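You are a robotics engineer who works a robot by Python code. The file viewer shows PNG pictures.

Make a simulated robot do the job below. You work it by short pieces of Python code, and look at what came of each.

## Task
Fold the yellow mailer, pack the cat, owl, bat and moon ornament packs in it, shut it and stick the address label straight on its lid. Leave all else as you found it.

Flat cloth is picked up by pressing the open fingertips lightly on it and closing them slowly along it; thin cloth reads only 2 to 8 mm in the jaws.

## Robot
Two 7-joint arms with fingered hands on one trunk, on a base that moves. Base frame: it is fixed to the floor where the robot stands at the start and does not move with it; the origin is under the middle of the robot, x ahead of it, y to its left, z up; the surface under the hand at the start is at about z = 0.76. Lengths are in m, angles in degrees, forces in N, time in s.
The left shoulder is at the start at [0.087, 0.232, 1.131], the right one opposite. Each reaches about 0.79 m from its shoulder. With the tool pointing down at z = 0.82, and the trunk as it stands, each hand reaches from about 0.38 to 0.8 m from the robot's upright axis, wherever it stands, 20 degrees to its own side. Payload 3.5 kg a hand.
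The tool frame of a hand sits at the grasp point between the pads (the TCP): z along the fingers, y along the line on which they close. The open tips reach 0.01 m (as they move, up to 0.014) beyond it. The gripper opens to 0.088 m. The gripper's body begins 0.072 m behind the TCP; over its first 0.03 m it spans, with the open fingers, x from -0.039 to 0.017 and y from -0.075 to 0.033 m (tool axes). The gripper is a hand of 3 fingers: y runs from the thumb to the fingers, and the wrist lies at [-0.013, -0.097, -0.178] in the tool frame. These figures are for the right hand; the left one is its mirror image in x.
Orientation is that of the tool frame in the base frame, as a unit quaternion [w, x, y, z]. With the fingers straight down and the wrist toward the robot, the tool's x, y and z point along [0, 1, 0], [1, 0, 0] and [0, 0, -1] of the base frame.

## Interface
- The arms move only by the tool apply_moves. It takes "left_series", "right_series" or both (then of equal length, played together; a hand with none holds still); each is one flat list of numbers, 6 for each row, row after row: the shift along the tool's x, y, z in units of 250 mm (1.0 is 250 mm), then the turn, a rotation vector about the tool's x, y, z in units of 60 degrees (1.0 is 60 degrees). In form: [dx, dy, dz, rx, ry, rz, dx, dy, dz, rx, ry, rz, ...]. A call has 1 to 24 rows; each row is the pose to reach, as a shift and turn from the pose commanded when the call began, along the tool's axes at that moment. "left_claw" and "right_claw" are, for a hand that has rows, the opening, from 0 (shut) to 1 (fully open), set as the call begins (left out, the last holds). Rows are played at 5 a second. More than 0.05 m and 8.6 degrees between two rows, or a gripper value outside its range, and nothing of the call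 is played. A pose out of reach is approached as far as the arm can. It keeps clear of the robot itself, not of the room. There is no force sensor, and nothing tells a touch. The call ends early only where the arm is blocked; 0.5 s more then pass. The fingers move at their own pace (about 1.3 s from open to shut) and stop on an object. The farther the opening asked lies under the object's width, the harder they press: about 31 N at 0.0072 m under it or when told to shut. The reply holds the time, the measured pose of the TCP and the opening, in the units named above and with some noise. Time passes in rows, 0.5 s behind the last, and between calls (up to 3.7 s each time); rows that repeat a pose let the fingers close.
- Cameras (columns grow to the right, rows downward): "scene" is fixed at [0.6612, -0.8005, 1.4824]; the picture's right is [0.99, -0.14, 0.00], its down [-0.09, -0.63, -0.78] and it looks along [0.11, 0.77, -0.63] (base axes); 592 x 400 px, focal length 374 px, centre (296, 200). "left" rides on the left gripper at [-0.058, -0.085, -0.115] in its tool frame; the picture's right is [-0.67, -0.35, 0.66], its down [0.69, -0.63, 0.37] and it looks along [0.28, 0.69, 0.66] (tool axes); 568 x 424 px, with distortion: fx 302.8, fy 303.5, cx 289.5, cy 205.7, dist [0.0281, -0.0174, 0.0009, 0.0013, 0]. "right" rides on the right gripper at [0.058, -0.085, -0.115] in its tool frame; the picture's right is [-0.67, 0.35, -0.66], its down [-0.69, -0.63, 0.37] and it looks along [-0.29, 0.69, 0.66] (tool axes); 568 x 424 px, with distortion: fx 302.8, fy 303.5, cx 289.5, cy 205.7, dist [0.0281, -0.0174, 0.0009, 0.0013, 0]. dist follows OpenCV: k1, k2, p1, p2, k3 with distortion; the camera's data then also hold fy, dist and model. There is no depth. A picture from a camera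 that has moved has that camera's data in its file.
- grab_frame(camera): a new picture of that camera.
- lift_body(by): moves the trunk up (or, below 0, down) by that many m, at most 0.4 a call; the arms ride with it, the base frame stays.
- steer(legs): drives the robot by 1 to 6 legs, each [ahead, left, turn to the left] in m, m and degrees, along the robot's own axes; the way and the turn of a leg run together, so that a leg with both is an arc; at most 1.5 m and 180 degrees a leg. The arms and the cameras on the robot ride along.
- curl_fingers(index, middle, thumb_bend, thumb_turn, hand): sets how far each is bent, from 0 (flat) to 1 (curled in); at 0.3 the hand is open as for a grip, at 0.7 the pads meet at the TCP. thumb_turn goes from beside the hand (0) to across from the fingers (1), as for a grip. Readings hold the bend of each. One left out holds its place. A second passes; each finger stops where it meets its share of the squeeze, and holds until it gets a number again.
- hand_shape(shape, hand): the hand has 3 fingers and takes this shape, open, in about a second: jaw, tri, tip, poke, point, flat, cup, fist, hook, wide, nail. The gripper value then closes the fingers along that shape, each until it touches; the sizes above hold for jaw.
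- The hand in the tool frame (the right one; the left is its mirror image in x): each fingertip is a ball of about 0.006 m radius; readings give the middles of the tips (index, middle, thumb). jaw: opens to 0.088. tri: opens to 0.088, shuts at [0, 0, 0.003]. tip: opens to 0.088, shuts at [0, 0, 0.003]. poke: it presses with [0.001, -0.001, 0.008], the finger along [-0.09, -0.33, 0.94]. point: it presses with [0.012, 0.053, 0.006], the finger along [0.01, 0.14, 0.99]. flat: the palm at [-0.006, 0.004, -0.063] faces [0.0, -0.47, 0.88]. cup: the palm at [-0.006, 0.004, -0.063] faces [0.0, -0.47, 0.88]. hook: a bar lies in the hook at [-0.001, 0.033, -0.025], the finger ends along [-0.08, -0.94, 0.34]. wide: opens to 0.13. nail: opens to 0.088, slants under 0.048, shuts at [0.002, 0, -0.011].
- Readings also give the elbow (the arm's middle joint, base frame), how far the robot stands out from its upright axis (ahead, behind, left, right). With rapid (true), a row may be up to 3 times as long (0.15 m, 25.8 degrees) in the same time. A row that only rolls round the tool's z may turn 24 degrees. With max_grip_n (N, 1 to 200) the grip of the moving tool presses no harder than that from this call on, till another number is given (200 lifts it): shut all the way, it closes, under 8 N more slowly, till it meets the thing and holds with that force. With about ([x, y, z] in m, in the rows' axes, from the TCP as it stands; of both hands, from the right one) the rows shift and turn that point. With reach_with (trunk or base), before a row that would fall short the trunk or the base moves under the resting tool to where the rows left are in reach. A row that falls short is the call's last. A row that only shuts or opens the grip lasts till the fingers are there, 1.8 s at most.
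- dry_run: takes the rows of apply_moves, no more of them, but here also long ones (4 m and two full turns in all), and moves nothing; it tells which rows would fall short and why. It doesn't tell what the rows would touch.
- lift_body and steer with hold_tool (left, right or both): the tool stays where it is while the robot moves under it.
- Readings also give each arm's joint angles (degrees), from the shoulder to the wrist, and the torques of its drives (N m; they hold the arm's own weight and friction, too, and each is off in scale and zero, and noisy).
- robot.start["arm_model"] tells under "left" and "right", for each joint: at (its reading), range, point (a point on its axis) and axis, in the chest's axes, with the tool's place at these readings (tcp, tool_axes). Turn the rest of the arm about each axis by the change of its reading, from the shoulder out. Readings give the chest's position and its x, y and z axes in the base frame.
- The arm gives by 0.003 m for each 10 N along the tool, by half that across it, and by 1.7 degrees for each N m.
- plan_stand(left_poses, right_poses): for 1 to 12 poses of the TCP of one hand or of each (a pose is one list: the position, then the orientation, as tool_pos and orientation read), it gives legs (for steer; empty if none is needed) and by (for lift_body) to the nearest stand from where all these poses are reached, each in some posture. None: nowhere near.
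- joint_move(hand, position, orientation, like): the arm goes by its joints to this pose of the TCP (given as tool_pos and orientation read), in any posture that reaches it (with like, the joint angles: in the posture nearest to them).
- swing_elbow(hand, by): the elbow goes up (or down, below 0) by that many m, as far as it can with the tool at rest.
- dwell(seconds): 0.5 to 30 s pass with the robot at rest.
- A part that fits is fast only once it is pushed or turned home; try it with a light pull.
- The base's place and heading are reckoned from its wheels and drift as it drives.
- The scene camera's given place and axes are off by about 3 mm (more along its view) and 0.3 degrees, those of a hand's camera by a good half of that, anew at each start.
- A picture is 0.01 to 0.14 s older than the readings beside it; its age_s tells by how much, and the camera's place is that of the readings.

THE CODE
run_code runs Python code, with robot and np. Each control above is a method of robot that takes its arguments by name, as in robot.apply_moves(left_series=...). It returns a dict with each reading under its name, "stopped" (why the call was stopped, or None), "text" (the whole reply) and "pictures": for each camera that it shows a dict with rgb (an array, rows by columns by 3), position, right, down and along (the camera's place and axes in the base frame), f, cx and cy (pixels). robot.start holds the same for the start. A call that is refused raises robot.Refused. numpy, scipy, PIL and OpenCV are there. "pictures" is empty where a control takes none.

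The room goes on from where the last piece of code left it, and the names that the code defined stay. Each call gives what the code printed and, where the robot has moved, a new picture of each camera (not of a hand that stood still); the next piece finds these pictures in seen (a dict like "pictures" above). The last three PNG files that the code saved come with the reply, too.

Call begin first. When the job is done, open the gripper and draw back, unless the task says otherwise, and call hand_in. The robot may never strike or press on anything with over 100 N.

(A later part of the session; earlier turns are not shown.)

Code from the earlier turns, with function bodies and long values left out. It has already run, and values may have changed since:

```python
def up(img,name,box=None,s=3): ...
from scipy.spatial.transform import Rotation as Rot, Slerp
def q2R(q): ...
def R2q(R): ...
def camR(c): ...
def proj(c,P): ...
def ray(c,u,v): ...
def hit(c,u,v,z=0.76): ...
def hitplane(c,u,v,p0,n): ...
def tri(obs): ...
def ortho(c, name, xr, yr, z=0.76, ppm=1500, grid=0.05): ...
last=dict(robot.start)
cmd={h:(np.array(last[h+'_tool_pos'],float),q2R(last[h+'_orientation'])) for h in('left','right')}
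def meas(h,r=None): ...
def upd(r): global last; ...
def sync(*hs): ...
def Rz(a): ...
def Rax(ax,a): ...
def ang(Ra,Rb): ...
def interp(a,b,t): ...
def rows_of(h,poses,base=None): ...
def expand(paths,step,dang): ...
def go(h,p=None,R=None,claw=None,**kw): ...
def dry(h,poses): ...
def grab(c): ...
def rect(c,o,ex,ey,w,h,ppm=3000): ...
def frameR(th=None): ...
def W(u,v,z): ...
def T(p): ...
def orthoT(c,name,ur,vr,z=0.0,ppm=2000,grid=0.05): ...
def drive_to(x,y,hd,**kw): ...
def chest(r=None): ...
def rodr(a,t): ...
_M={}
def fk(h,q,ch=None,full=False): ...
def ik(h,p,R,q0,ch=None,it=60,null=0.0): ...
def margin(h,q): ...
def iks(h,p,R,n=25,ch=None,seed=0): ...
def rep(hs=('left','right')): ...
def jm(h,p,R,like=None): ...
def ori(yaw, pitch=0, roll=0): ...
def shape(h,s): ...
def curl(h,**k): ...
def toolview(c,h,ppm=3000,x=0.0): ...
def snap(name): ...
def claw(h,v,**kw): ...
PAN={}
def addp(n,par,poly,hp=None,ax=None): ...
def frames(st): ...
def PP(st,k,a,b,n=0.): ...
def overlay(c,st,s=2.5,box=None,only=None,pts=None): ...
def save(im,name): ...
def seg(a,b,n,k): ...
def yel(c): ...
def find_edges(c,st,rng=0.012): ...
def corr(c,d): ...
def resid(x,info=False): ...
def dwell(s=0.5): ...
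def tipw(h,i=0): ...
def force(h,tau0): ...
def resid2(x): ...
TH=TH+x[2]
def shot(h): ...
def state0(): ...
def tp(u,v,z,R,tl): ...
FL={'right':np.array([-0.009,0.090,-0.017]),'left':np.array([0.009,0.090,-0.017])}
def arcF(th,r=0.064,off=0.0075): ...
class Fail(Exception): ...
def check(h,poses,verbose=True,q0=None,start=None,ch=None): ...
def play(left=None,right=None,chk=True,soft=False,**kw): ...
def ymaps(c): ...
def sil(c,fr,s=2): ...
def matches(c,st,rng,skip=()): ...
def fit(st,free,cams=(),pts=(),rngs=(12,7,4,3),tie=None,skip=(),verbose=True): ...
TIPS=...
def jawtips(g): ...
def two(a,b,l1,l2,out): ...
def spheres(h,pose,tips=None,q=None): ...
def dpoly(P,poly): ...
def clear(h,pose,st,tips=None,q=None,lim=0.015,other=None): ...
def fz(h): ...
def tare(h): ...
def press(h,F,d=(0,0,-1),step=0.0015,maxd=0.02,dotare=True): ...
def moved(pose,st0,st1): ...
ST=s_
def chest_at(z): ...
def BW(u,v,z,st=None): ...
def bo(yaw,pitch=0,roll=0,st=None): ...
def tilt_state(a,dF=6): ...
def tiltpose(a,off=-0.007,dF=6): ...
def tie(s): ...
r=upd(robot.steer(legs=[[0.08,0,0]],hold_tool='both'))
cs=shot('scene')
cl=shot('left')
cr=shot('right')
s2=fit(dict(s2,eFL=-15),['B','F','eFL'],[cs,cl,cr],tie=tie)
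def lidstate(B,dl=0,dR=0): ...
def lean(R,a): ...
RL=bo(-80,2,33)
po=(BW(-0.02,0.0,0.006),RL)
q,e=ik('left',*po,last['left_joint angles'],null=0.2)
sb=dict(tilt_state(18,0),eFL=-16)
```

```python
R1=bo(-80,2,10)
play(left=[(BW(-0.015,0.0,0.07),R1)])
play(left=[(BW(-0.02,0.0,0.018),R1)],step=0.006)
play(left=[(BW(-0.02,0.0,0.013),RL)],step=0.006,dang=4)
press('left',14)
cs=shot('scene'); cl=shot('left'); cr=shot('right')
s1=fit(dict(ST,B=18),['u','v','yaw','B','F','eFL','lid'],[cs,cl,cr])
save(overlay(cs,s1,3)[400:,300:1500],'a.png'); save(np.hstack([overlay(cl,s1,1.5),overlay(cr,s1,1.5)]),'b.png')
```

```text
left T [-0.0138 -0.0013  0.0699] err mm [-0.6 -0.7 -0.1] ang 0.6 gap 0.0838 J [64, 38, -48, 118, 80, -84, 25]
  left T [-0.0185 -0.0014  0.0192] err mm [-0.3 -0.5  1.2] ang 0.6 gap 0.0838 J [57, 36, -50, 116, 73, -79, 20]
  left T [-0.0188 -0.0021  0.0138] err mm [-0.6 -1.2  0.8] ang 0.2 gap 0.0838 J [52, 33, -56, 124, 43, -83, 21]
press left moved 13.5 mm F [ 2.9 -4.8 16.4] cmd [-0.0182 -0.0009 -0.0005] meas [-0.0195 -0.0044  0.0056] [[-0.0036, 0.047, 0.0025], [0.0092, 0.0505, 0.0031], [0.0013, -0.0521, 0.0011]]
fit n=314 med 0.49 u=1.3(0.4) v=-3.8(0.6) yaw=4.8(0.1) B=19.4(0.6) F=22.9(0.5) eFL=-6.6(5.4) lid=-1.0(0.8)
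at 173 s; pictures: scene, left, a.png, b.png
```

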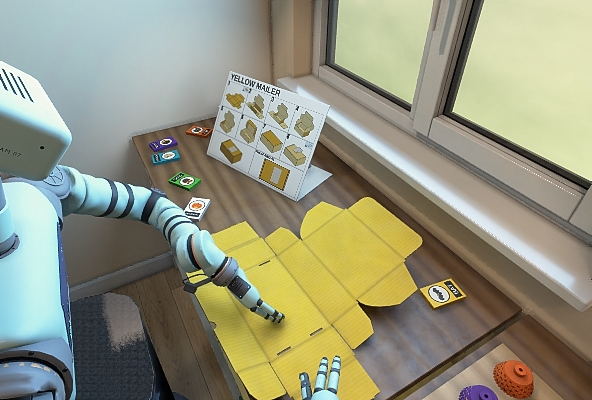

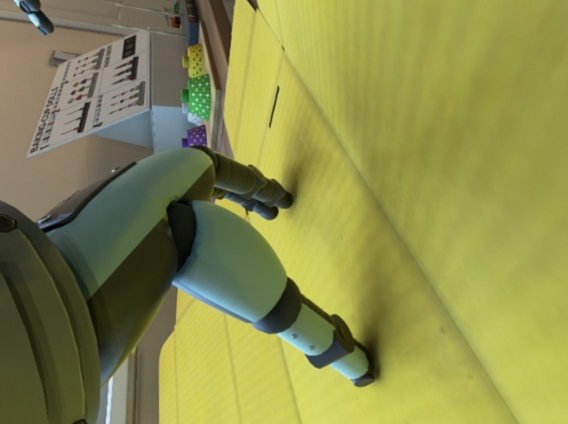

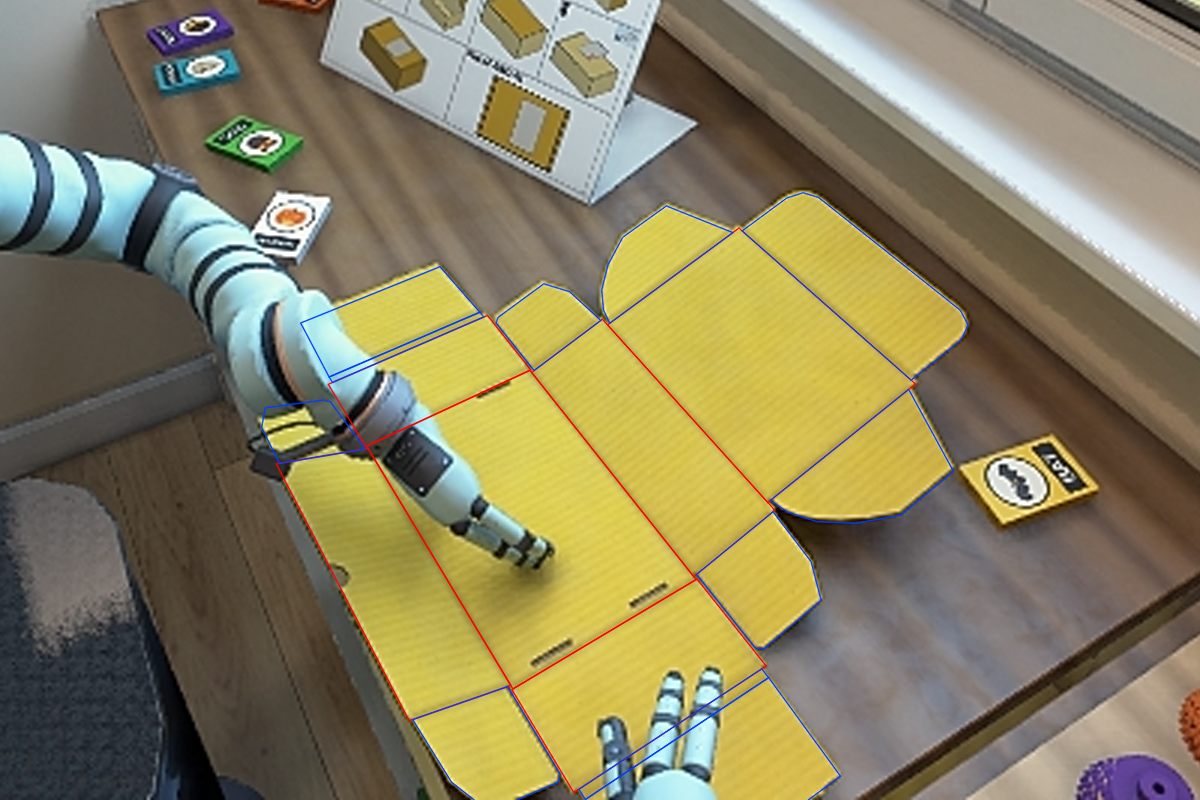

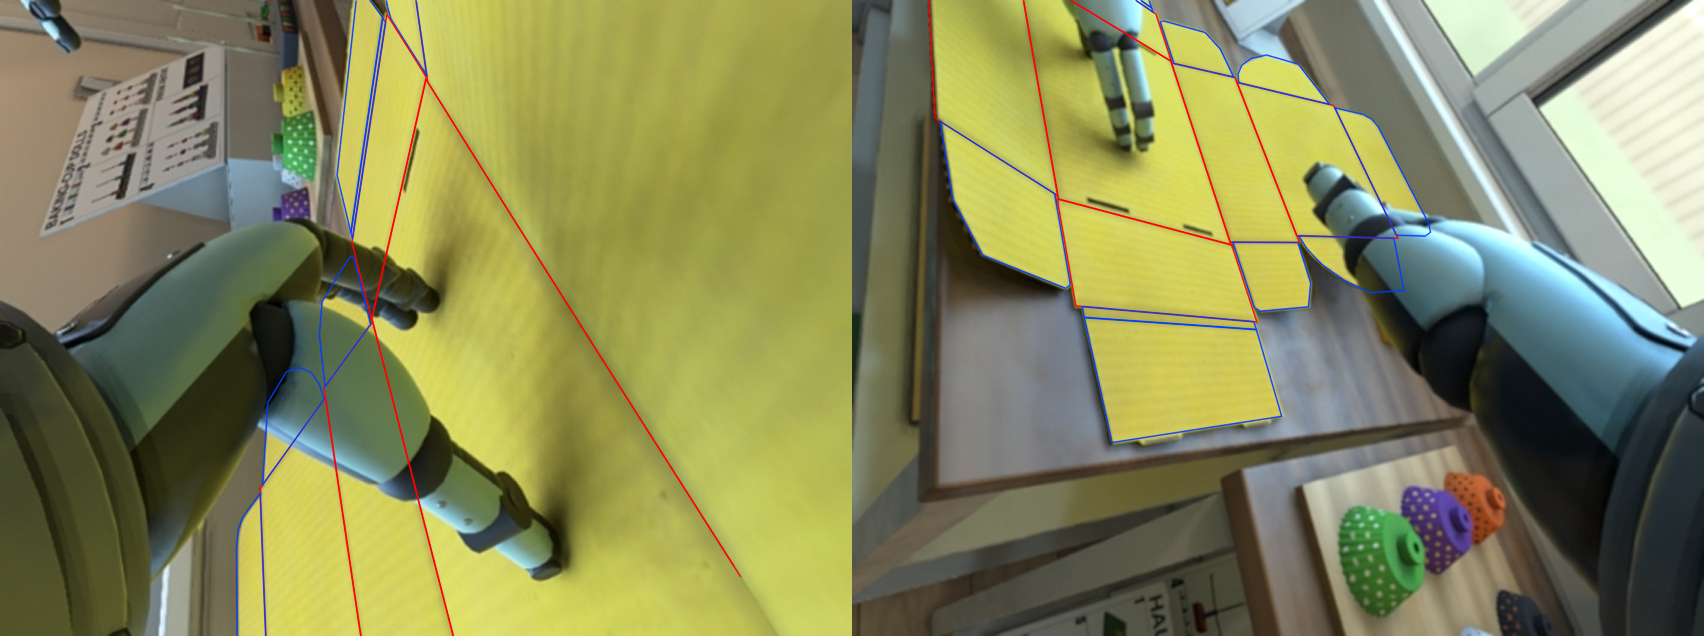

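```python
ST=s1
def lidpush(B,yaw,pt,roll=0,a=0.235,b=-0.15,off=-0.008,dl=10,dR=10,k='dR'):
    s=dict(ST,B=B,lid=dl,dR=dR); R=bo(yaw,pt,roll); return (PP(s,k,a,b,off)-R@FL['right'],R),s
q0=np.array([40,60,-30,90,90,-60,-10.])
for B in (20,40,60,80,100,118):
    res=[]
    for yaw in (45,60,75,90,105,120):
        for pt in (0,15,28):
            po,s=lidpush(B,yaw,pt); q,e=ik('right',*po,q0,it=30,null=0.2)
            if e>0.002: continue
            cl=clear('right',po,s,'flat',q,0.02); fin=min([v for k,v in cl.items() if k in('middle-dR','index-dR')]+[20]); oth=min([v for k,v in cl.items() if k not in('middle-dR','index-dR')]+[20])
            if oth>0 and fin>-7: res.append((yaw,pt,fin,oth,round(margin('right',q))))
    print(B,res)
```

```text
20 [(45, 0, -6, 20, 66), (45, 15, -6, 20, 65), (45, 28, -6, 17, 62), (60, 0, -5, 20, 54)]
40 [(45, 0, -6, 20, 56), (45, 15, -5, 20, 53), (45, 28, -6, 20, 54), (60, 0, -5, 20, 49), (75, 28, -4, 20, 38)]
60 [(45, 0, -5, 20, 43), (45, 15, -5, 20, 39), (45, 28, -5, 20, 40), (60, 28, -6, 20, 44), (75, 15, -5, 20, 34), (75, 28, -4, 20, 32), (90, 0, -3, 20, 28), (90, 15, -1, 20, 27), (90, 28, -2, 20, 28)]
80 [(45, 15, -6, 20, 27), (45, 28, -6, 20, 28), (75, 0, -3, 20, 32), (75, 15, -2, 20, 31), (75, 28, -2, 20, 29), (90, 0, -5, 20, 22), (90, 15, -4, 20, 19), (90, 28, -3, 20, 16), (120, 0, -5, 20, 9)]
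100 [(45, 15, -6, 20, 16), (60, 0, -5, 20, 28), (60, 15, -6, 20, 28), (75, 28, -2, 20, 27), (90, 28, -6, 20, 14), (105, 0, -5, 19, 12), (105, 15, -6, 20, 5), (120, 0, -4, 20, 2)]
118 [(60, 0, -6, 19, 19), (90, 0, -5, 13, 23), (90, 28, -5, 20, 14), (105, 15, -5, 20, 7), (120, 0, -2, 20, 5)]
at 173 s; pictures: none, as the robot has not moved
```

```python
def touch(h,R,st,k,a,b,tips='flat',ti=1,side=-1,parts=('index','middle','thumb')):
    """pose whose fingertip ti projects on panel point (a,b) and the hand just touches the panel from side (-1 = outer face)"""
    m=np.array([1 if h=='right' else -1,1,1.]); tl=np.array(TIPS[tips] if isinstance(tips,str) else tips)[ti]*m
    Rp,t=frames(st)[k]; p=Rp@np.array([a,b,0])+t-R@tl
    S=[s for s in spheres(h,(p,R),tips) if s[0] in parts]; C=(np.array([s[1] for s in S])-t)@Rp; r=np.array([s[2] for s in S])
    C0=C.copy(); C0[:,2]=0; de=dpoly(C0,PAN[k]['poly']); g=de<r
    need=np.where(g,-side*C[:,2]+np.sqrt(np.maximum(r*r-de*de,0))+0.001,-1); i=int(np.argmax(need))
    return (p+Rp[:,2]*side*need[i],R),float(need[i]),S[i][0],C[i,:2]
for B in (20,40,60,80,100,118):
    res=[]
    for yaw in (45,60,75,90,105):
        for pt in (0,15,28):
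            s=dict(ST,B=B,lid=10*(B>20),dR=10*(B>20)); po,nd,who,at=touch('right',bo(yaw,pt),s,'dR',0.24,-0.145); q,e=ik('right',*po,q0,it=30,null=0.2)
            if e>0.002: continue
            cl=clear('right',po,s,'flat',q,0.02); oth=min([v for k,v in cl.items() if k not in('middle-dR','index-dR')]+[20])
            if oth>0 and nd<0.04: res.append((yaw,pt,round(nd*1000),oth,round(margin('right',q))))
    print(B,res)
```

```text
20 []
40 [(75, 15, 40, 2, 20)]
60 [(75, 0, 39, 6, 38), (75, 15, 36, 7, 36), (75, 28, 33, 8, 34), (90, 0, 32, 11, 32), (90, 15, 27, 15, 22)]
80 [(75, 15, 28, 13, 31), (75, 28, 28, 14, 29), (90, 0, 23, 12, 22), (90, 15, 23, 16, 19), (90, 28, 23, 17, 17), (105, 0, 18, 16, 14), (105, 15, 18, 20, 9)]
100 [(60, 0, 26, 11, 32), (75, 0, 24, 8, 30), (75, 15, 25, 9, 29), (75, 28, 26, 12, 27), (90, 0, 21, 9, 20), (90, 15, 22, 13, 17), (90, 28, 23, 15, 14), (105, 0, 17, 15, 11), (105, 15, 18, 19, 4)]
118 [(45, 0, 24, 11, 10), (45, 15, 25, 12, 9), (60, 0, 23, 13, 20), (60, 15, 25, 11, 21), (60, 28, 26, 11, 25), (75, 0, 21, 13, 31), (75, 15, 23, 8, 30), (75, 28, 25, 7, 27), (90, 0, 18, 13, 22), (90, 15, 20, 11, 18), (90, 28, 22, 13, 14), (105, 0, 15, 18, 13), (105, 15, 17, 20, 6)]
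at 173 s; pictures: none, as the robot has not moved
```

```python
def lidpose(B,load=1.0,extra=0.0):
    f=np.clip((B-20)/70,0,1); s=dict(ST,B=B,lid=12*load,dR=16*load); R=bo(62+30*f,24-12*f)
    po,nd,who,at=touch('right',R,s,'dR',0.245,-0.150); n=frames(s)['dR'][0][:,2]
    return (po[0]-n*extra,R),s,nd,who,at
q=np.array(last['right_joint angles'])
pre=lidpose(19,0,0.008)[0]; out=Rz(TH+ST['yaw'])@np.array([-0.03,-0.06,0.012])
appr=[(pre[0]+out+[0,0,0.08],pre[1]),(pre[0]+out,pre[1]),pre]
ok,q=check('right',appr)
for p in appr: print(T(p[0]+p[1]@FL['right']).round(3),clear('right',p,ST,'flat',None,0.02))
for B in (20,35,50,70,90,105,118):
    po,s,nd,who,at=lidpose(B,min(1,(B-15)/20)); q,e=ik('right',*po,q,null=0.2)
    print(B,T(po[0]+po[1]@FL['right']).round(3),round(nd*1000),who,at.round(3),q.round(),round(e,4),clear('right',po,s,'flat',q,0.01,spheres('left',meas('left'),None,last['left_joint angles'])))
```

```text
check right min margin 2 at [ 76.  28.  10.   4. 103. -88. -78.] max err 0.0146 end [ 76.  25.  16.   4.  95. -84. -79.]
[ 0.24  -0.195  0.101] {}
[ 0.24  -0.195  0.021] {'thumb-table': 8, 'index-table': 13, 'middle-table': 17}
[ 0.264 -0.132  0.009] {'thumb-table': -4, 'index-table': 1, 'middle-table': 5, 'index-dR': 8, 'cam-table': 9, 'wrist-table': 17, 'thumb-dR': 19, 'palm-table': 19}
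20 [ 0.261 -0.135  0.028] 40 index [ 0.224 -0.177] [ 75.  24.  30.  11.  82. -88. -73.] 0.0035 {'index-dR': 0}
35 [ 0.23  -0.142  0.097] 32 index [ 0.239 -0.179] [ -63.  146.  108.    3.  162. -160.  -94.] 0.8552 {'index-dR': 0, 'thumb-dR': 8}
50 [ 0.197 -0.144  0.131] 30 index [ 0.25  -0.181] [ -56.  146.  108.    3.  144. -153. -105.] 0.8748 {'index-dR': 0}
70 [ 0.139 -0.147  0.161] 23 index [ 0.254 -0.175] [ -54.  146.  106.    3.  139. -159. -108.] 0.8577 {'index-dR': 0}
90 [ 0.079 -0.152  0.168] 20 index [ 0.247 -0.167] [ -57.  146.  102.    3.  136. -163. -120.] 0.8476 {'index-dR': 0}
105 [ 0.035 -0.155  0.159] 19 index [ 0.252 -0.167] [ -61.  146.   99.    3.  136. -163. -133.] 0.8732 {'index-dR': 0}
118 [-0.001 -0.158  0.141] 17 index [ 0.255 -0.166] [ -65.  146.   96.    3.  136. -163. -146.] 0.9064 {'index-dR': 0}
at 173 s; pictures: none, as the robot has not moved
```

```python
def ik(h,p,R,q0,ch=None,it=60,null=0.0):
    m=_M[h]; q=np.array(q0,float); ch=ch or chest(); mid=(m['lo']+m['hi'])/2; rng=(m['hi']-m['lo'])/2
    for k in range(it):
        pp,RR,pts,axs=fk(h,q,ch,True)
        e=np.r_[p-pp,0.3*Rot.from_matrix(R@RR.T).as_rotvec()]
        J=np.vstack([np.cross(axs,pp-pts).T,0.3*axs.T])
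        Ji=J.T@np.linalg.inv(J@J.T+(1e-4+0.02*np.linalg.norm(e))*np.eye(6))
        dq=Ji@e
        if null and k<it-10:
            x=(q-mid)/rng; x[3]=0; dq+=(np.eye(7)-np.linalg.pinv(J,1e-3)@J)@(-null*x**5)
        n=np.abs(dq).max()
        if n>0.3: dq*=0.3/n
        q=np.clip(q+np.degrees(dq),m['lo']+1+np.array([0,0,0,5,0,0,0]),m['hi']-1)
        if not null and np.linalg.norm(e)<1e-4: break
    pp,RR=fk(h,q,ch)
    return q,np.linalg.norm(p-pp)+0.3*np.radians(ang(R,RR))
def lidpose(B,load=1.0,extra=0.0):
    f=np.clip((B-20)/75,0,1); s=dict(ST,B=B,lid=12*load,dR=16*load); R=bo(50+42*f,18-6*f,-12*(1-f))
    po,nd,who,at=touch('right',R,s,'dR',0.258-0.013*f,-0.160+0.008*min(1,3*f)); n=frames(s)['dR'][0][:,2]
    return (po[0]-n*extra,R),s,nd,who,at
q=np.array(last['right_joint angles'])
pre=lidpose(19,0,0.006)[0]; out=Rz(TH+ST['yaw'])@np.array([-0.02,-0.045,0.0])
appr=[(pre[0]+out+[0,0,0.08],pre[1]),(pre[0]+out,pre[1]),pre]
ok,q=check('right',appr)
for p in appr: print(T(p[0]+p[1]@FL['right']).round(3),clear('right',p,ST,'flat',None,0.02))
for B in (20,35,50,70,90,105,118):
    po,s,nd,who,at=lidpose(B,min(1,(B-15)/20)); q,e=ik('right',*po,q,null=0.2)
    print(B,T(po[0]+po[1]@FL['right']).round(3),round(nd*1000),who,at.round(3),q.round(),round(e,4),clear('right',po,s,'flat',q,0.01,spheres('left',meas('left'),None,last['left_joint angles'])))
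```

```text
check right min margin 23 at [  3.  91.   6. 121. 119. -47. -15.] max err 0.0000 end [ 56.  32. -17.  53.  97. -58. -53.]
[ 0.262 -0.188  0.091] {}
[ 0.262 -0.188  0.011] {'thumb-table': 1, 'index-table': 1, 'middle-table': 7, 'cam-table': 18}
[ 0.278 -0.141  0.011] {'thumb-table': 1, 'index-table': 1, 'index-dR': 5, 'middle-table': 7, 'cam-iR': 17, 'cam-table': 18, 'middle-dR': 19}
20 [ 0.274 -0.144  0.03 ] 43 index [ 0.231 -0.175] [ 54.  30.  -9.  58.  91. -65. -48.] 0.0 {'index-dR': 0}
35 [ 0.243 -0.149  0.1  ] 42 index [ 0.248 -0.184] [ 56.  34.  -3.  65.  99. -86. -39.] 0.0 {'thumb-dR': 0, 'index-dR': 0}
50 [ 0.207 -0.148  0.135] 37 index [ 0.26  -0.184] [ 58.  37.  -2.  67. 110. -99. -33.] 0.0 {'index-dR': 0, 'thumb-dR': 9}
70 [ 0.143 -0.15   0.165] 26 index [ 0.265 -0.181] [  58.   46.   -9.   74.  129. -109.  -28.] 0.0 {'index-dR': 0}
90 [ 0.079 -0.154  0.169] 21 index [ 0.248 -0.168] [  58.   54.  -17.   79.  145. -114.  -28.] 0.0 {'index-dR': 0}
105 [ 0.034 -0.157  0.158] 19 index [ 0.252 -0.169] [  51.   59.  -17.   88.  148. -111.  -29.] 0.0 {'index-dR': 0}
118 [-0.001 -0.16   0.14 ] 17 index [ 0.255 -0.168] [  43.   62.  -14.   97.  146. -106.  -31.] 0.0 {'index-dR': 0}
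at 173 s; pictures: none, as the robot has not moved
```

```python
up7=np.array([0,0,0.007])
play(right=[(appr[0][0]+up7,appr[0][1]),(appr[1][0]+[0,0,0.03],pre[1])])
play(right=[(appr[1][0]+up7,pre[1]),(pre[0]+up7,pre[1])],step=0.01)
cr=shot('right'); save(overlay(cr,ST,2),'b.png')
play(right=[lidpose(B,min(1,(B-15)/20))[0] for B in (20,25,30,35,42,50,57,64,70)],step=0.012)
cs=shot('scene'); save(overlay(cs,lidpose(70)[1],3)[200:,300:1500],'a.png'); print(fz('left').round(1))
```

```text
right T [ 0.2162 -0.2521 -0.0011] err mm [0.3 1.3 2.6] ang 0.3 gap 0.0 J [53, 46, -26, 63, 108, -55, -50]
  right T [ 0.2309 -0.2074 -0.0247] err mm [-1.1 -0.4  2. ] ang 0.2 gap 0.0 J [56, 39, -28, 58, 103, -52, -51]
  right T [ 0.1242 -0.2329  0.1273] err mm [-1.9 -1.1  1.2] ang 0.2 gap 0.0 J [61, 58, -26, 76, 138, -92, -37]
[ 1.2 -3.1 19.2]
at 185 s; pictures: scene, right, left, b.png, a.png
```

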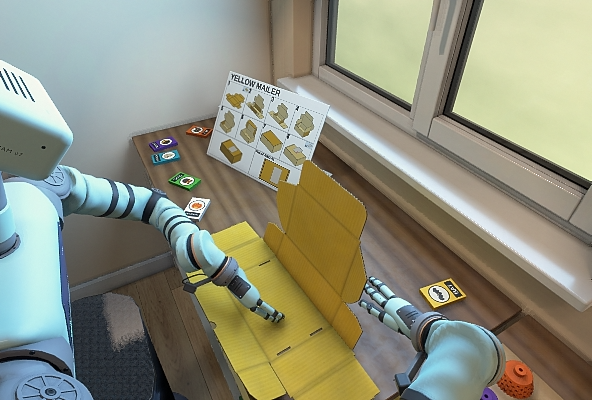

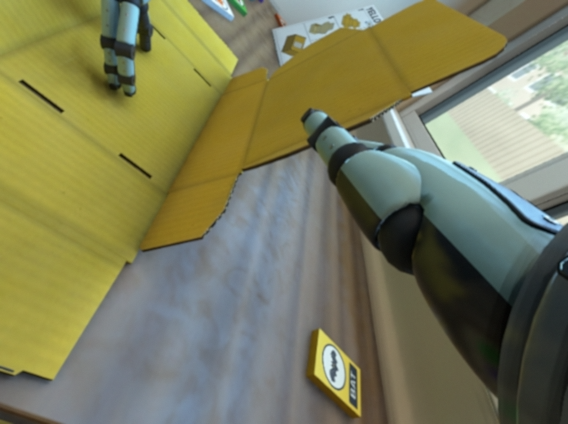

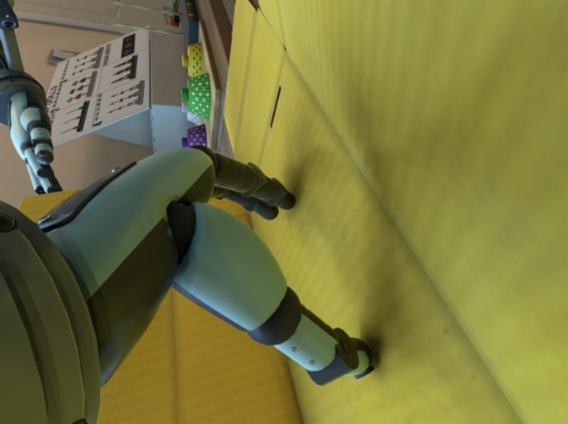

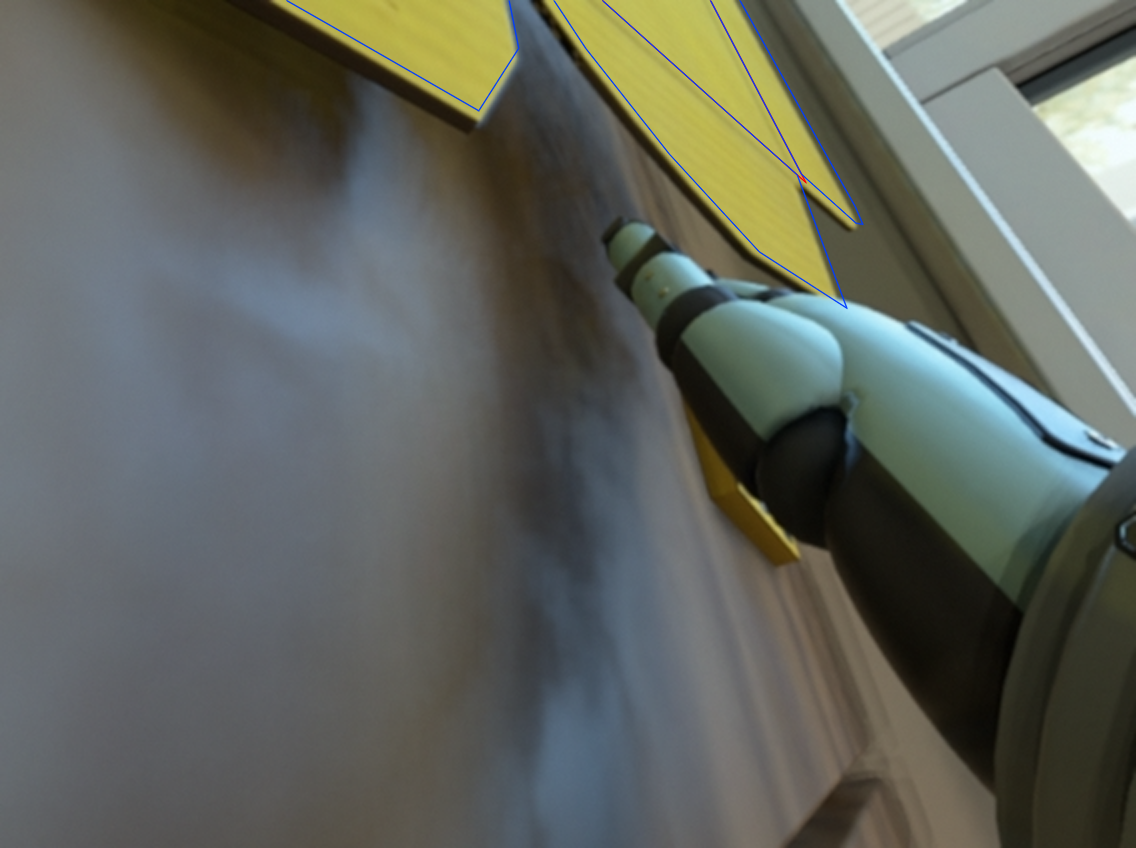

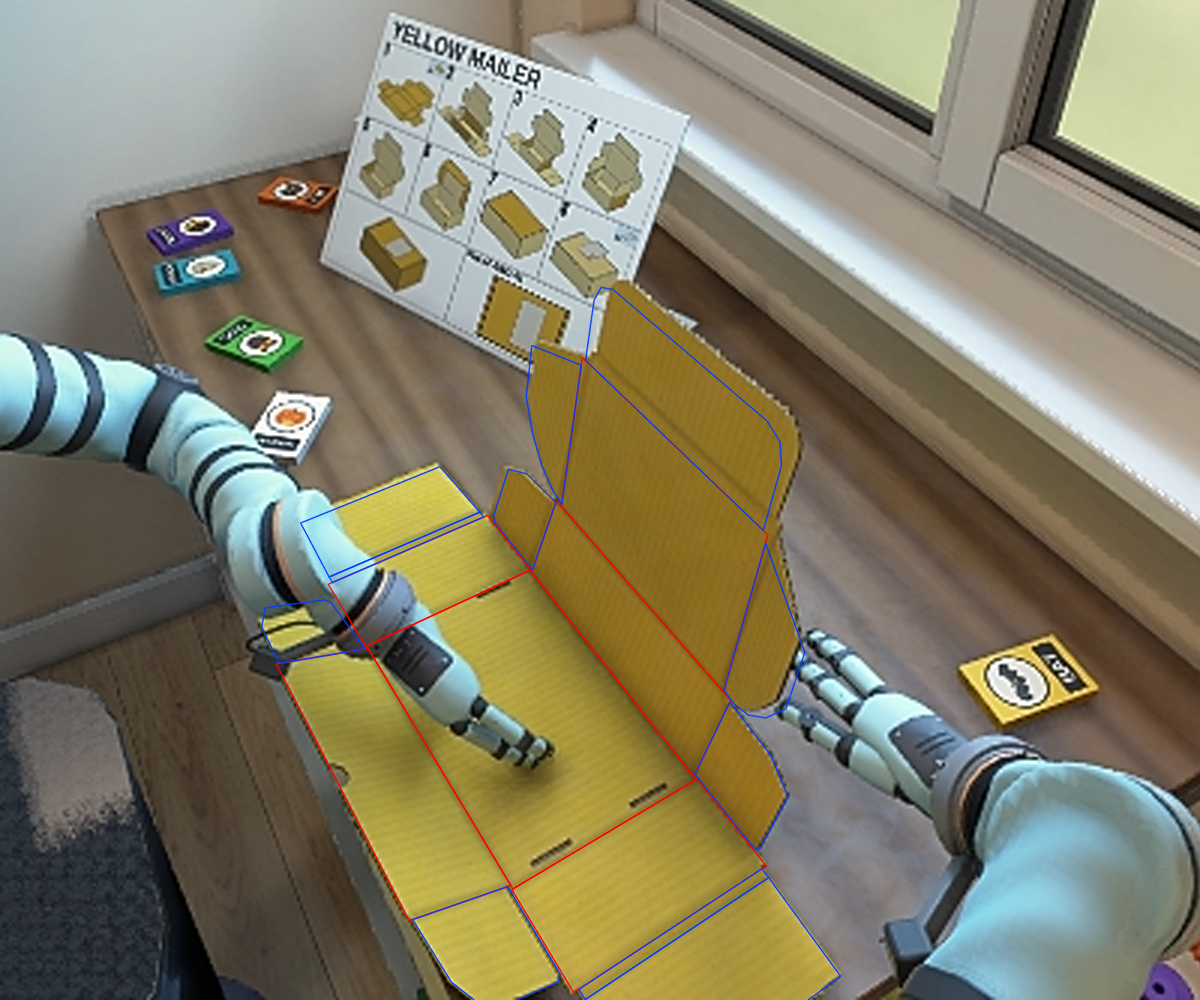

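```python
cr=shot('right')
s1=fit(lidpose(70)[1],['B','lid','dR','dL','tuck'],[cs,cr])
def lidpose2(B,yaw,b,extra=0.0,dl=9,dR=14):
    s=dict(ST,B=B,lid=dl,dR=dR); R=bo(yaw,12)
    po,nd,who,at=touch('right',R,s,'dR',0.235,b); n=frames(s)['dR'][0][:,2]
    return (po[0]-n*extra,R),s,nd,who,at
q=np.array(last['right_joint angles']); sch=[(72,84,-0.143),(80,92,-0.135),(90,98,-0.13),(100,100,-0.13),(108,100,-0.13),(114,100,-0.13)]
for a in sch:
    po,s,nd,who,at=lidpose2(*a); q,e=ik('right',*po,q,null=0.2)
    print(a,T(po[0]+po[1]@FL['right']).round(3),round(nd*1000),who,at.round(3),q.round(),round(e,4),clear('right',po,s,'flat',q,0.01,spheres('left',meas('left'),None,last['left_joint angles'])))
```

```text
fit n=256 med 0.60 B=69.5(0.4) lid=8.6(0.6) dR=23.4(0.4) dL=0.9(1.0) tuck=-0.6(0.7)
(72, 84, -0.143) [ 0.142 -0.141  0.151] 25 index [ 0.26  -0.177] [  64.   45.  -15.   64.  135. -116.  -29.] 0.0 {'index-dR': 0}
(80, 92, -0.135) [ 0.117 -0.134  0.157] 21 index [ 0.233 -0.151] [  67.   46.  -19.   63.  143. -121.  -31.] 0.0 {'index-dR': 0, 'thumb-dR': 8}
(90, 98, -0.13) [ 0.089 -0.131  0.159] 19 index [ 0.236 -0.148] [  67.   48.  -23.   66.  149. -122.  -33.] 0.0 {'index-dR': 0, 'thumb-dR': 3}
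(100, 100, -0.13) [ 0.06  -0.133  0.156] 18 index [ 0.239 -0.148] [  63.   52.  -25.   74.  152. -119.  -33.] 0.0 {'index-dR': 0, 'thumb-dR': 4}
(108, 100, -0.13) [ 0.038 -0.135  0.151] 18 index [ 0.241 -0.148] [  59.   55.  -24.   81.  151. -115.  -33.] 0.0 {'index-dR': 0, 'thumb-dR': 4}
(114, 100, -0.13) [ 0.022 -0.136  0.144] 17 index [ 0.242 -0.148] [  55.   57.  -24.   86.  151. -113.  -34.] 0.0 {'index-dR': 0, 'thumb-dR': 6, 'middle-dR': 10}
at 187 s; pictures: none, as the robot has not moved
```

```python
play(right=[lidpose2(*a)[0] for a in sch[:-1]+[(112,100,-0.13)]],step=0.01)
cs=shot('scene'); cr=shot('right'); s1=fit(lidpose2(112,100,-0.13)[1],['B','lid','dR'],[cs,cr]); print(fz('left').round(1))
play(right=[lidpose2(B,100,-0.13,dl=3,dR=8)[0] for B in (105,95,85,78)],step=0.012)
p=cmd['right']; play(right=[(p[0]+frameR()@np.array([0.0,-0.08,0.0]),p[1])])
dwell(1); cs2=shot('scene'); cr2=shot('right'); s2=fit(dict(ST,B=86,lid=0,dR=3),['B','lid','dR','dL','tuck'],[cs2,cr2])
save(np.hstack([overlay(cs,s1,3,(150,130,450,400)),overlay(cs2,s2,3,(150,130,450,400))]),'a.png'); save(np.hstack([overlay(cr,s1,1.5),overlay(cr2,s2,1.5)]),'b.png')
```

```text
right T [ 0.0368 -0.2205  0.113 ] err mm [-3.2 -0.9  1.8] ang 0.2 gap 0.0803 J [58, 62, -30, 86, 153, -107, -38]
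fit n=334 med 0.29 B=112.6(0.1) lid=6.7(0.4) dR=21.3(1.0)
[ 2.1 -3.8 19.2]
  right T [ 0.1457 -0.2113  0.1186] err mm [-0.7 -1.6  1.3] ang 0.2 gap 0.0004 J [79, 44, -34, 43, 153, -125, -44]
  right T [ 0.144  -0.2906  0.1205] err mm [-2.4 -0.8  3.2] ang 0.2 gap 0.0004 J [83, 45, -30, 26, 157, -142, -46]
fit n=249 med 0.79 B=76.6(0.4) lid=2.8(0.6) dR=14.9(1.0) dL=1.1(0.9) tuck=-0.3(1.0)
at 200 s; pictures: scene, right, a.png, b.png
```

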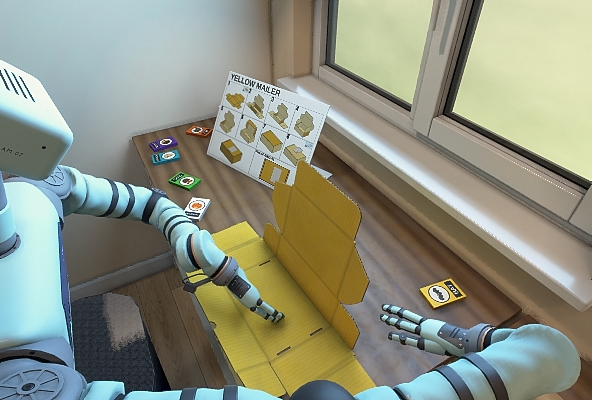

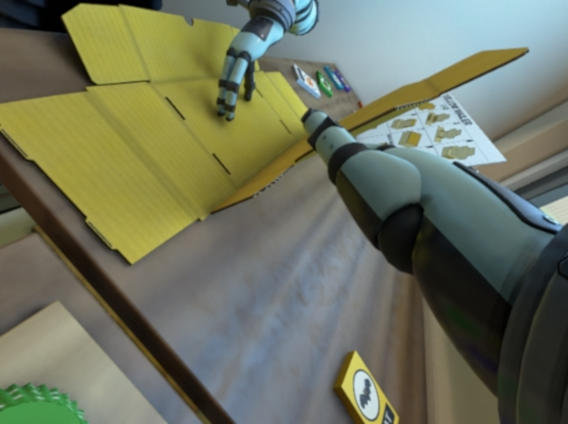

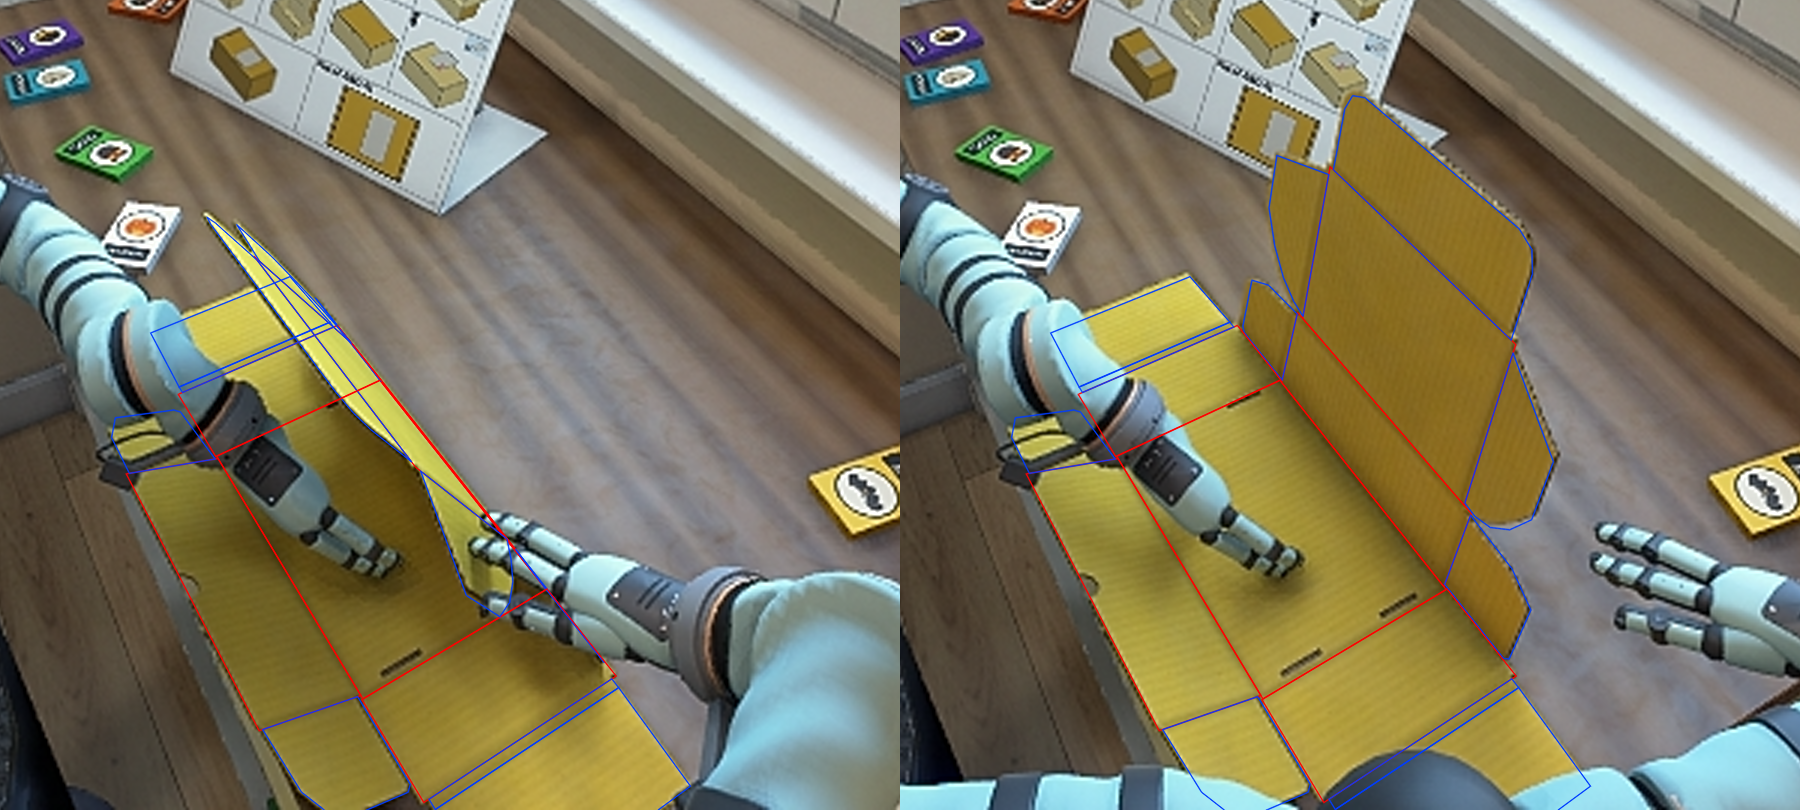

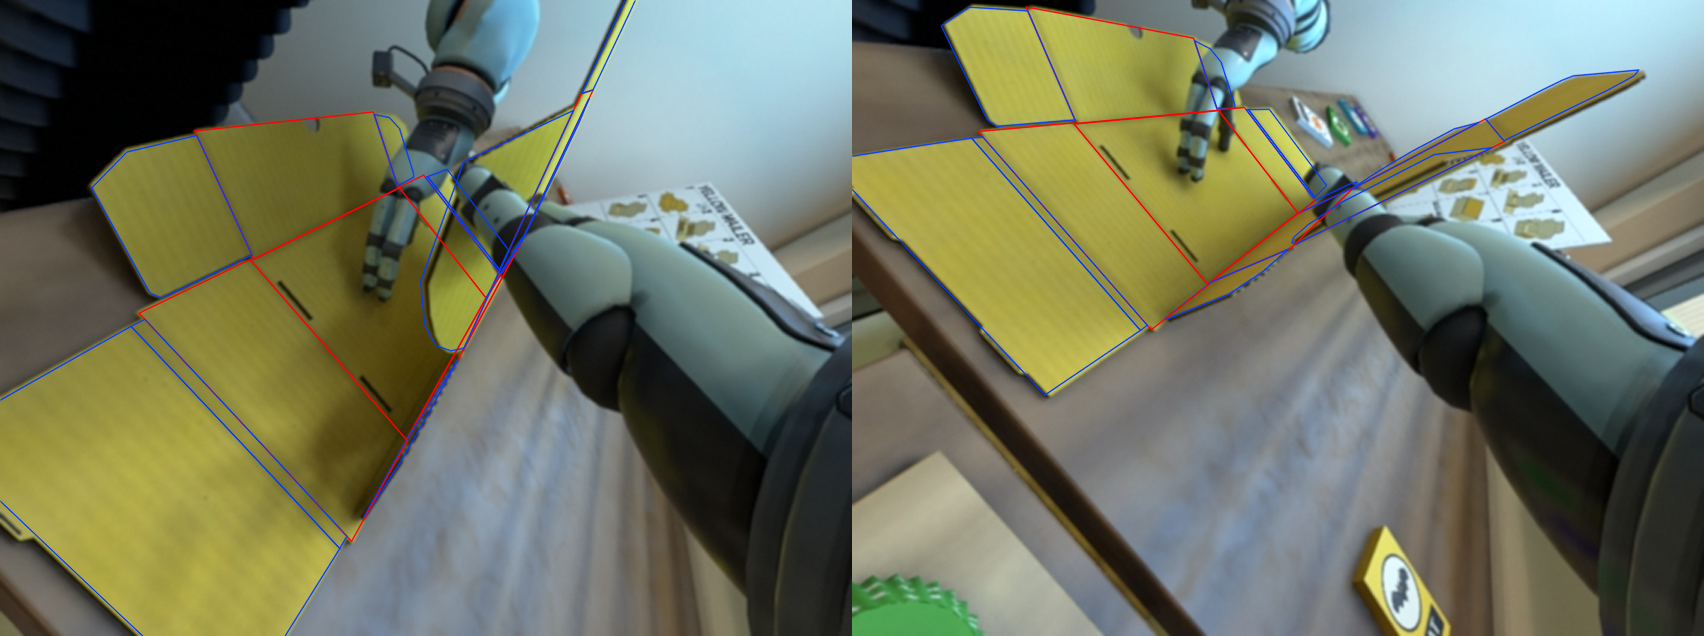

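```python
ST=dict(s2)
for B in (120,124,128): print(B,{k:v for k,v in clear('left',meas('left'),dict(ST,B=B,lid=7),None,last['left_joint angles'],0.03).items() if k.split('-')[1] not in('base','table')})
def lidpose3(B,yaw=102,dl=6,extra=0.):
    s=dict(ST,B=B,lid=dl,dR=17); R=bo(yaw,12)
    po,nd,who,at=touch('right',R,s,'lid',0.215,-0.078); n=frames(s)['lid'][0][:,2]
    return (po[0]-n*extra,R),s,nd,who,at
q=np.array(last['right_joint angles'])
for B in (77,85,95,105,115,124):
    po,s,nd,who,at=lidpose3(B,96 if B<90 else 102); q,e=ik('right',*po,q,null=0.2)
    print(B,T(po[0]+po[1]@FL['right']).round(3),round(nd*1000),who,at.round(3),q.round(),round(e,4),clear('right',po,s,'flat',q,0.01,spheres('left',meas('left'),None,last['left_joint angles'])))
```

```text
120 {'cam-F': 19, 'wrist-tuck': 27, 'wrist-lid': 29, 'arm-tuck': 29}
124 {'wrist-tuck': 10, 'arm-tuck': 11, 'wrist-lid': 14, 'cam-F': 19, 'arm-lid': 19, 'wrist-dL': 22, 'arm-dL': 25}
128 {'wrist-tuck': -8, 'arm-tuck': -7, 'wrist-lid': -2, 'arm-lid': 6, 'wrist-dL': 11, 'arm-dL': 14, 'cam-F': 19}
77 [ 0.133 -0.071  0.132] 25 index [ 0.242 -0.111] [  72.   34.  -17.   52.  134. -122.  -35.] 0.0 {'thumb-dR': -7, 'index-lid': 0, 'index-dR': 0}
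85 [ 0.113 -0.073  0.138] 24 index [ 0.214 -0.092] [  68.   38.  -20.   62.  137. -119.  -32.] 0.0 {'thumb-dR': -7, 'index-lid': 0, 'index-dR': 2}
95 [ 0.087 -0.075  0.141] 22 index [ 0.216 -0.093] [  69.   41.  -25.   64.  144. -121.  -34.] 0.0 {'thumb-dR': -6, 'index-lid': 0, 'index-dR': 6}
105 [ 0.062 -0.077  0.139] 22 index [ 0.219 -0.093] [  65.   45.  -26.   74.  145. -116.  -33.] 0.0 {'thumb-dR': -3, 'index-lid': 0, 'index-dR': 8}
115 [ 0.037 -0.079  0.133] 21 index [ 0.221 -0.093] [  60.   48.  -27.   82.  144. -112.  -33.] 0.0 {'index-lid': 0, 'thumb-dR': 1, 'index-dR': 9}
124 [ 0.016 -0.081  0.123] 20 index [ 0.224 -0.093] [  56.   50.  -27.   88.  143. -108.  -33.] 0.0 {'index-lid': 0, 'thumb-dR': 4, 'index-dR': 9}
at 200 s; pictures: none, as the robot has not moved
```

```python
p0=lidpose2(77,98,-0.127,0.006,dl=3,dR=15)[0]
play(right=[(p0[0]+frameR()@np.array([0.0,-0.05,0.0]),p0[1]),p0],step=0.02)
play(right=[lidpose2(B,102,-0.127,dl=7,dR=19)[0] for B in (85,95,105,112,118,124)],step=0.008)
cs=shot('scene'); cr=shot('right'); s1=fit(dict(ST,B=124,lid=7,dR=20),['B','lid','dR'],[cs,cr]); print(fz('left').round(1))
play(right=[lidpose2(B,100,-0.127,dl=3,dR=15)[0] for B in (115,105,95,85,81)],step=0.012)
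p=cmd['right']; play(right=[(p[0]+frameR()@np.array([0.0,-0.08,0.0]),p[1])])
dwell(2); cs2=shot('scene'); cr2=shot('right'); s2=fit(dict(ST,B=86),['B','lid','dR','dL','tuck'],[cs2,cr2])
save(np.hstack([overlay(cs,s1,3,(150,130,450,400)),overlay(cs2,s2,3,(150,130,450,400))]),'a.png')
```

```text
right T [ 0.1452 -0.2102  0.1183] err mm [-2.8 -0.4  2.1] ang 0.2 gap 0.0004 J [77, 43, -28, 45, 148, -126, -41]
  right T [ 0.0118 -0.2199  0.0955] err mm [-0.7 -1.3  1.6] ang 0.4 gap 0.0806 J [49, 56, -19, 92, 150, -114, -33]
fit n=306 med 0.44 B=122.6(0.1) lid=8.7(0.4) dR=20.0(50.0)
[ 0.5 -2.3 19.1]
  right T [ 0.1316 -0.2093  0.1205] err mm [-2.4 -0.1  0.6] ang 0.2 gap 0.0 J [75, 44, -28, 51, 151, -126, -38]
  right T [ 0.1331 -0.29    0.1219] err mm [-0.8 -0.7  2. ] ang 0.1 gap 0.0 J [78, 48, -29, 37, 159, -139, -42]
fit n=319 med 0.66 B=94.2(0.2) lid=-0.7(0.5) dR=13.8(0.8) dL=-0.0(0.8) tuck=-37.7(3.7)
at 217 s; pictures: scene, right, a.png
```

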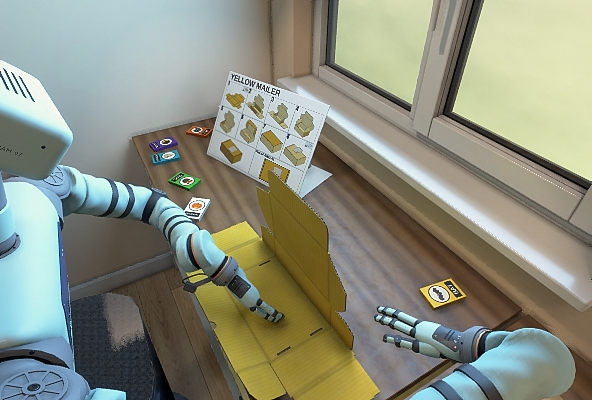

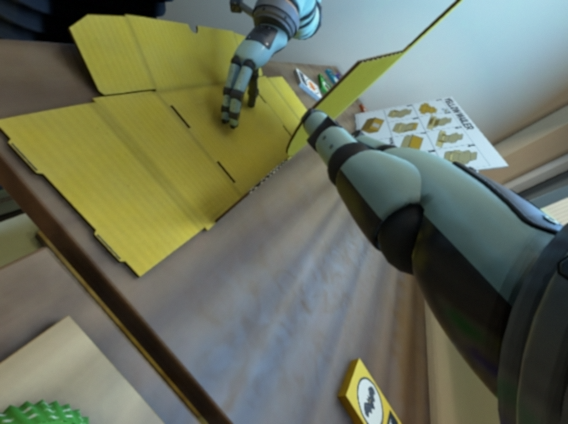

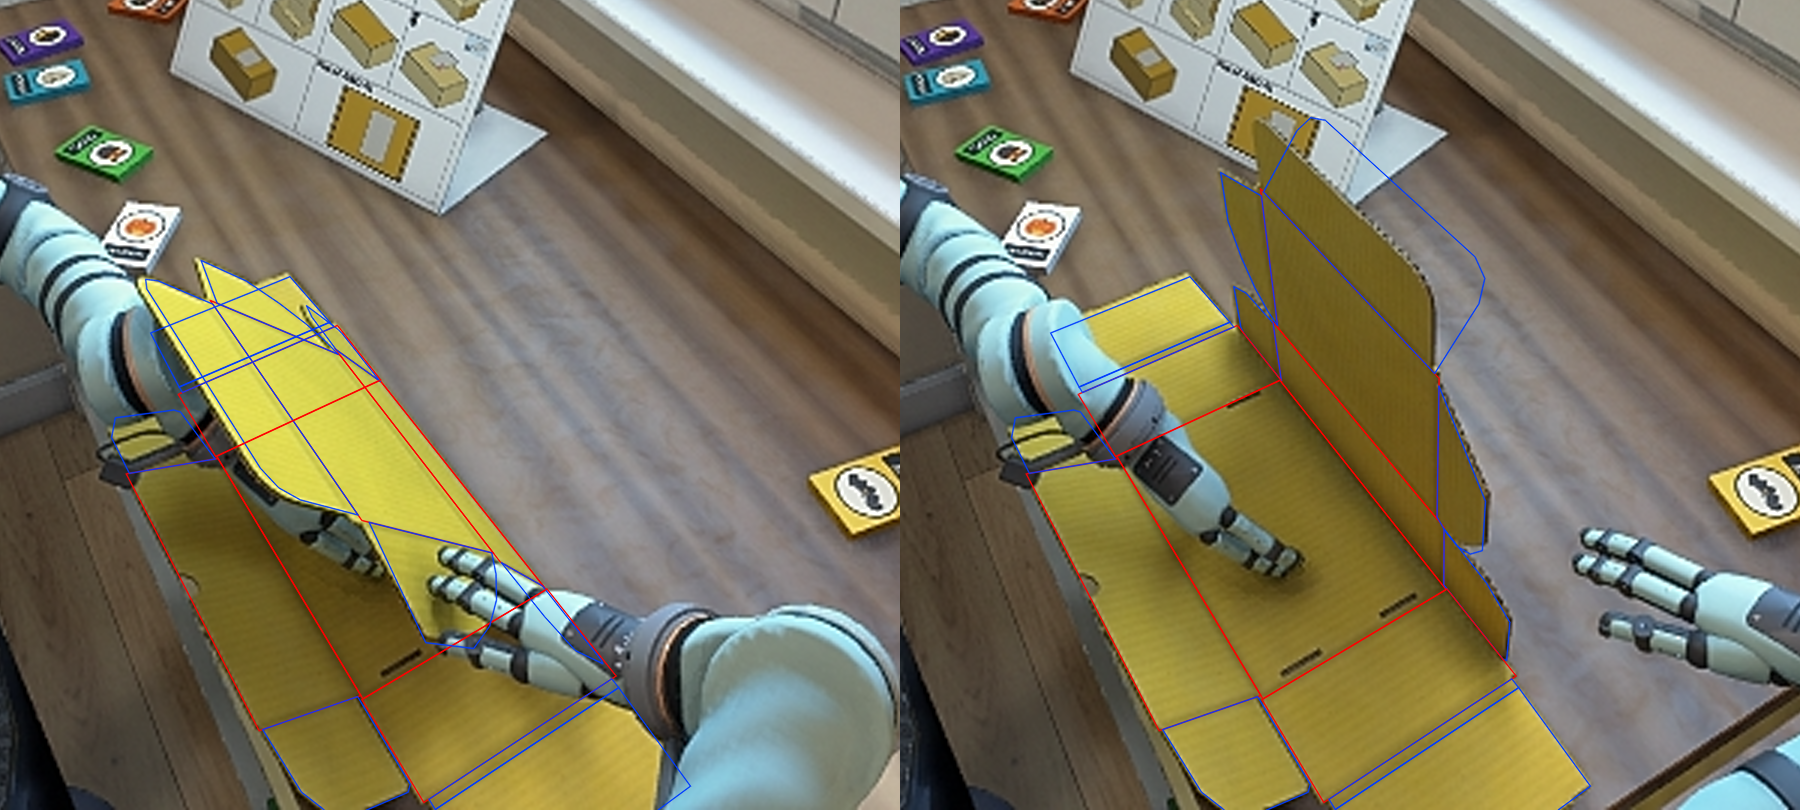

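```python
ST=fit(dict(s2,tuck=0),['B','lid','dR','dL'],[cs2,cr2])
def backpose(B,dl,dR,extra=0.):
    s=dict(ST,B=B,lid=dl,dR=dR); R=bo(40,10)
    po,nd,who,at=touch('right',R,s,'dR',0.245,-0.152,side=1); n=frames(s)['dR'][0][:,2]
    return (po[0]+n*extra,R),s,nd,who,at
sch=[(ST['B'],0,14,0.03),(ST['B'],0,14,0.004),(88,-2,2,0),(80,-4,-6,0),(72,-7,-12,0)]
q=np.array(last['right_joint angles']); LS=spheres('left',meas('left'),None,last['left_joint angles'])
p=cmd['right']; via=[(p[0]+frameR()@np.array([-0.02,-0.03,0.03]),bo(85,10)),tp(0.0,-0.22,0.18,bo(55,10),FL['right'])]
ok,q=check('right',via+[backpose(*sch[0])[0]])
for po in expand({'right':via+[backpose(*sch[0])[0]]},0.03,10)['right']: 
    c_=clear('right',po,ST,'flat',None,0.012,LS)
    if c_: print(c_)
for a in sch:
    po,s,nd,who,at=backpose(*a); q,e=ik('right',*po,q,null=0.2)
    print(a,T(po[0]+po[1]@FL['right']).round(3),round(nd*1000),who,q.round(),round(e,4),clear('right',po,s,'flat',q,0.01,LS))
```

```text
fit n=314 med 0.58 B=94.8(0.4) lid=-1.1(0.6) dR=12.8(0.7) dL=-1.1(0.8)
check right min margin 7 at [ 28.  73.  -8. 137.  92. -71.  33.] max err 0.0000 end [ 28.  73.  -8. 137.  92. -71.  33.]
(94.79362544157827, 0, 14, 0.03) [ 0.029 -0.144  0.164] 7 middle [ 30.  78. -11. 137.  91. -65.  33.] 0.0 {}
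(94.79362544157827, 0, 14, 0.004) [ 0.054 -0.148  0.166] 7 middle [ 36.  79. -17. 131.  93. -62.  30.] 0.0 {'middle-dR': 4}
(88, -2, 2, 0) [ 0.09  -0.149  0.168] 7 middle [ 44.  77. -24. 124.  95. -62.  26.] 0.0 {'middle-dR': 0}
(80, -4, -6, 0) [ 0.123 -0.147  0.165] 7 middle [ 50.  73. -28. 117.  96. -63.  22.] 0.0 {'middle-dR': 0}
(72, -7, -12, 0) [ 0.154 -0.144  0.155] 7 middle [ 54.  68. -31. 109.  95. -64.  18.] 0.0 {'middle-dR': 0}
at 217 s; pictures: none, as the robot has not moved
```

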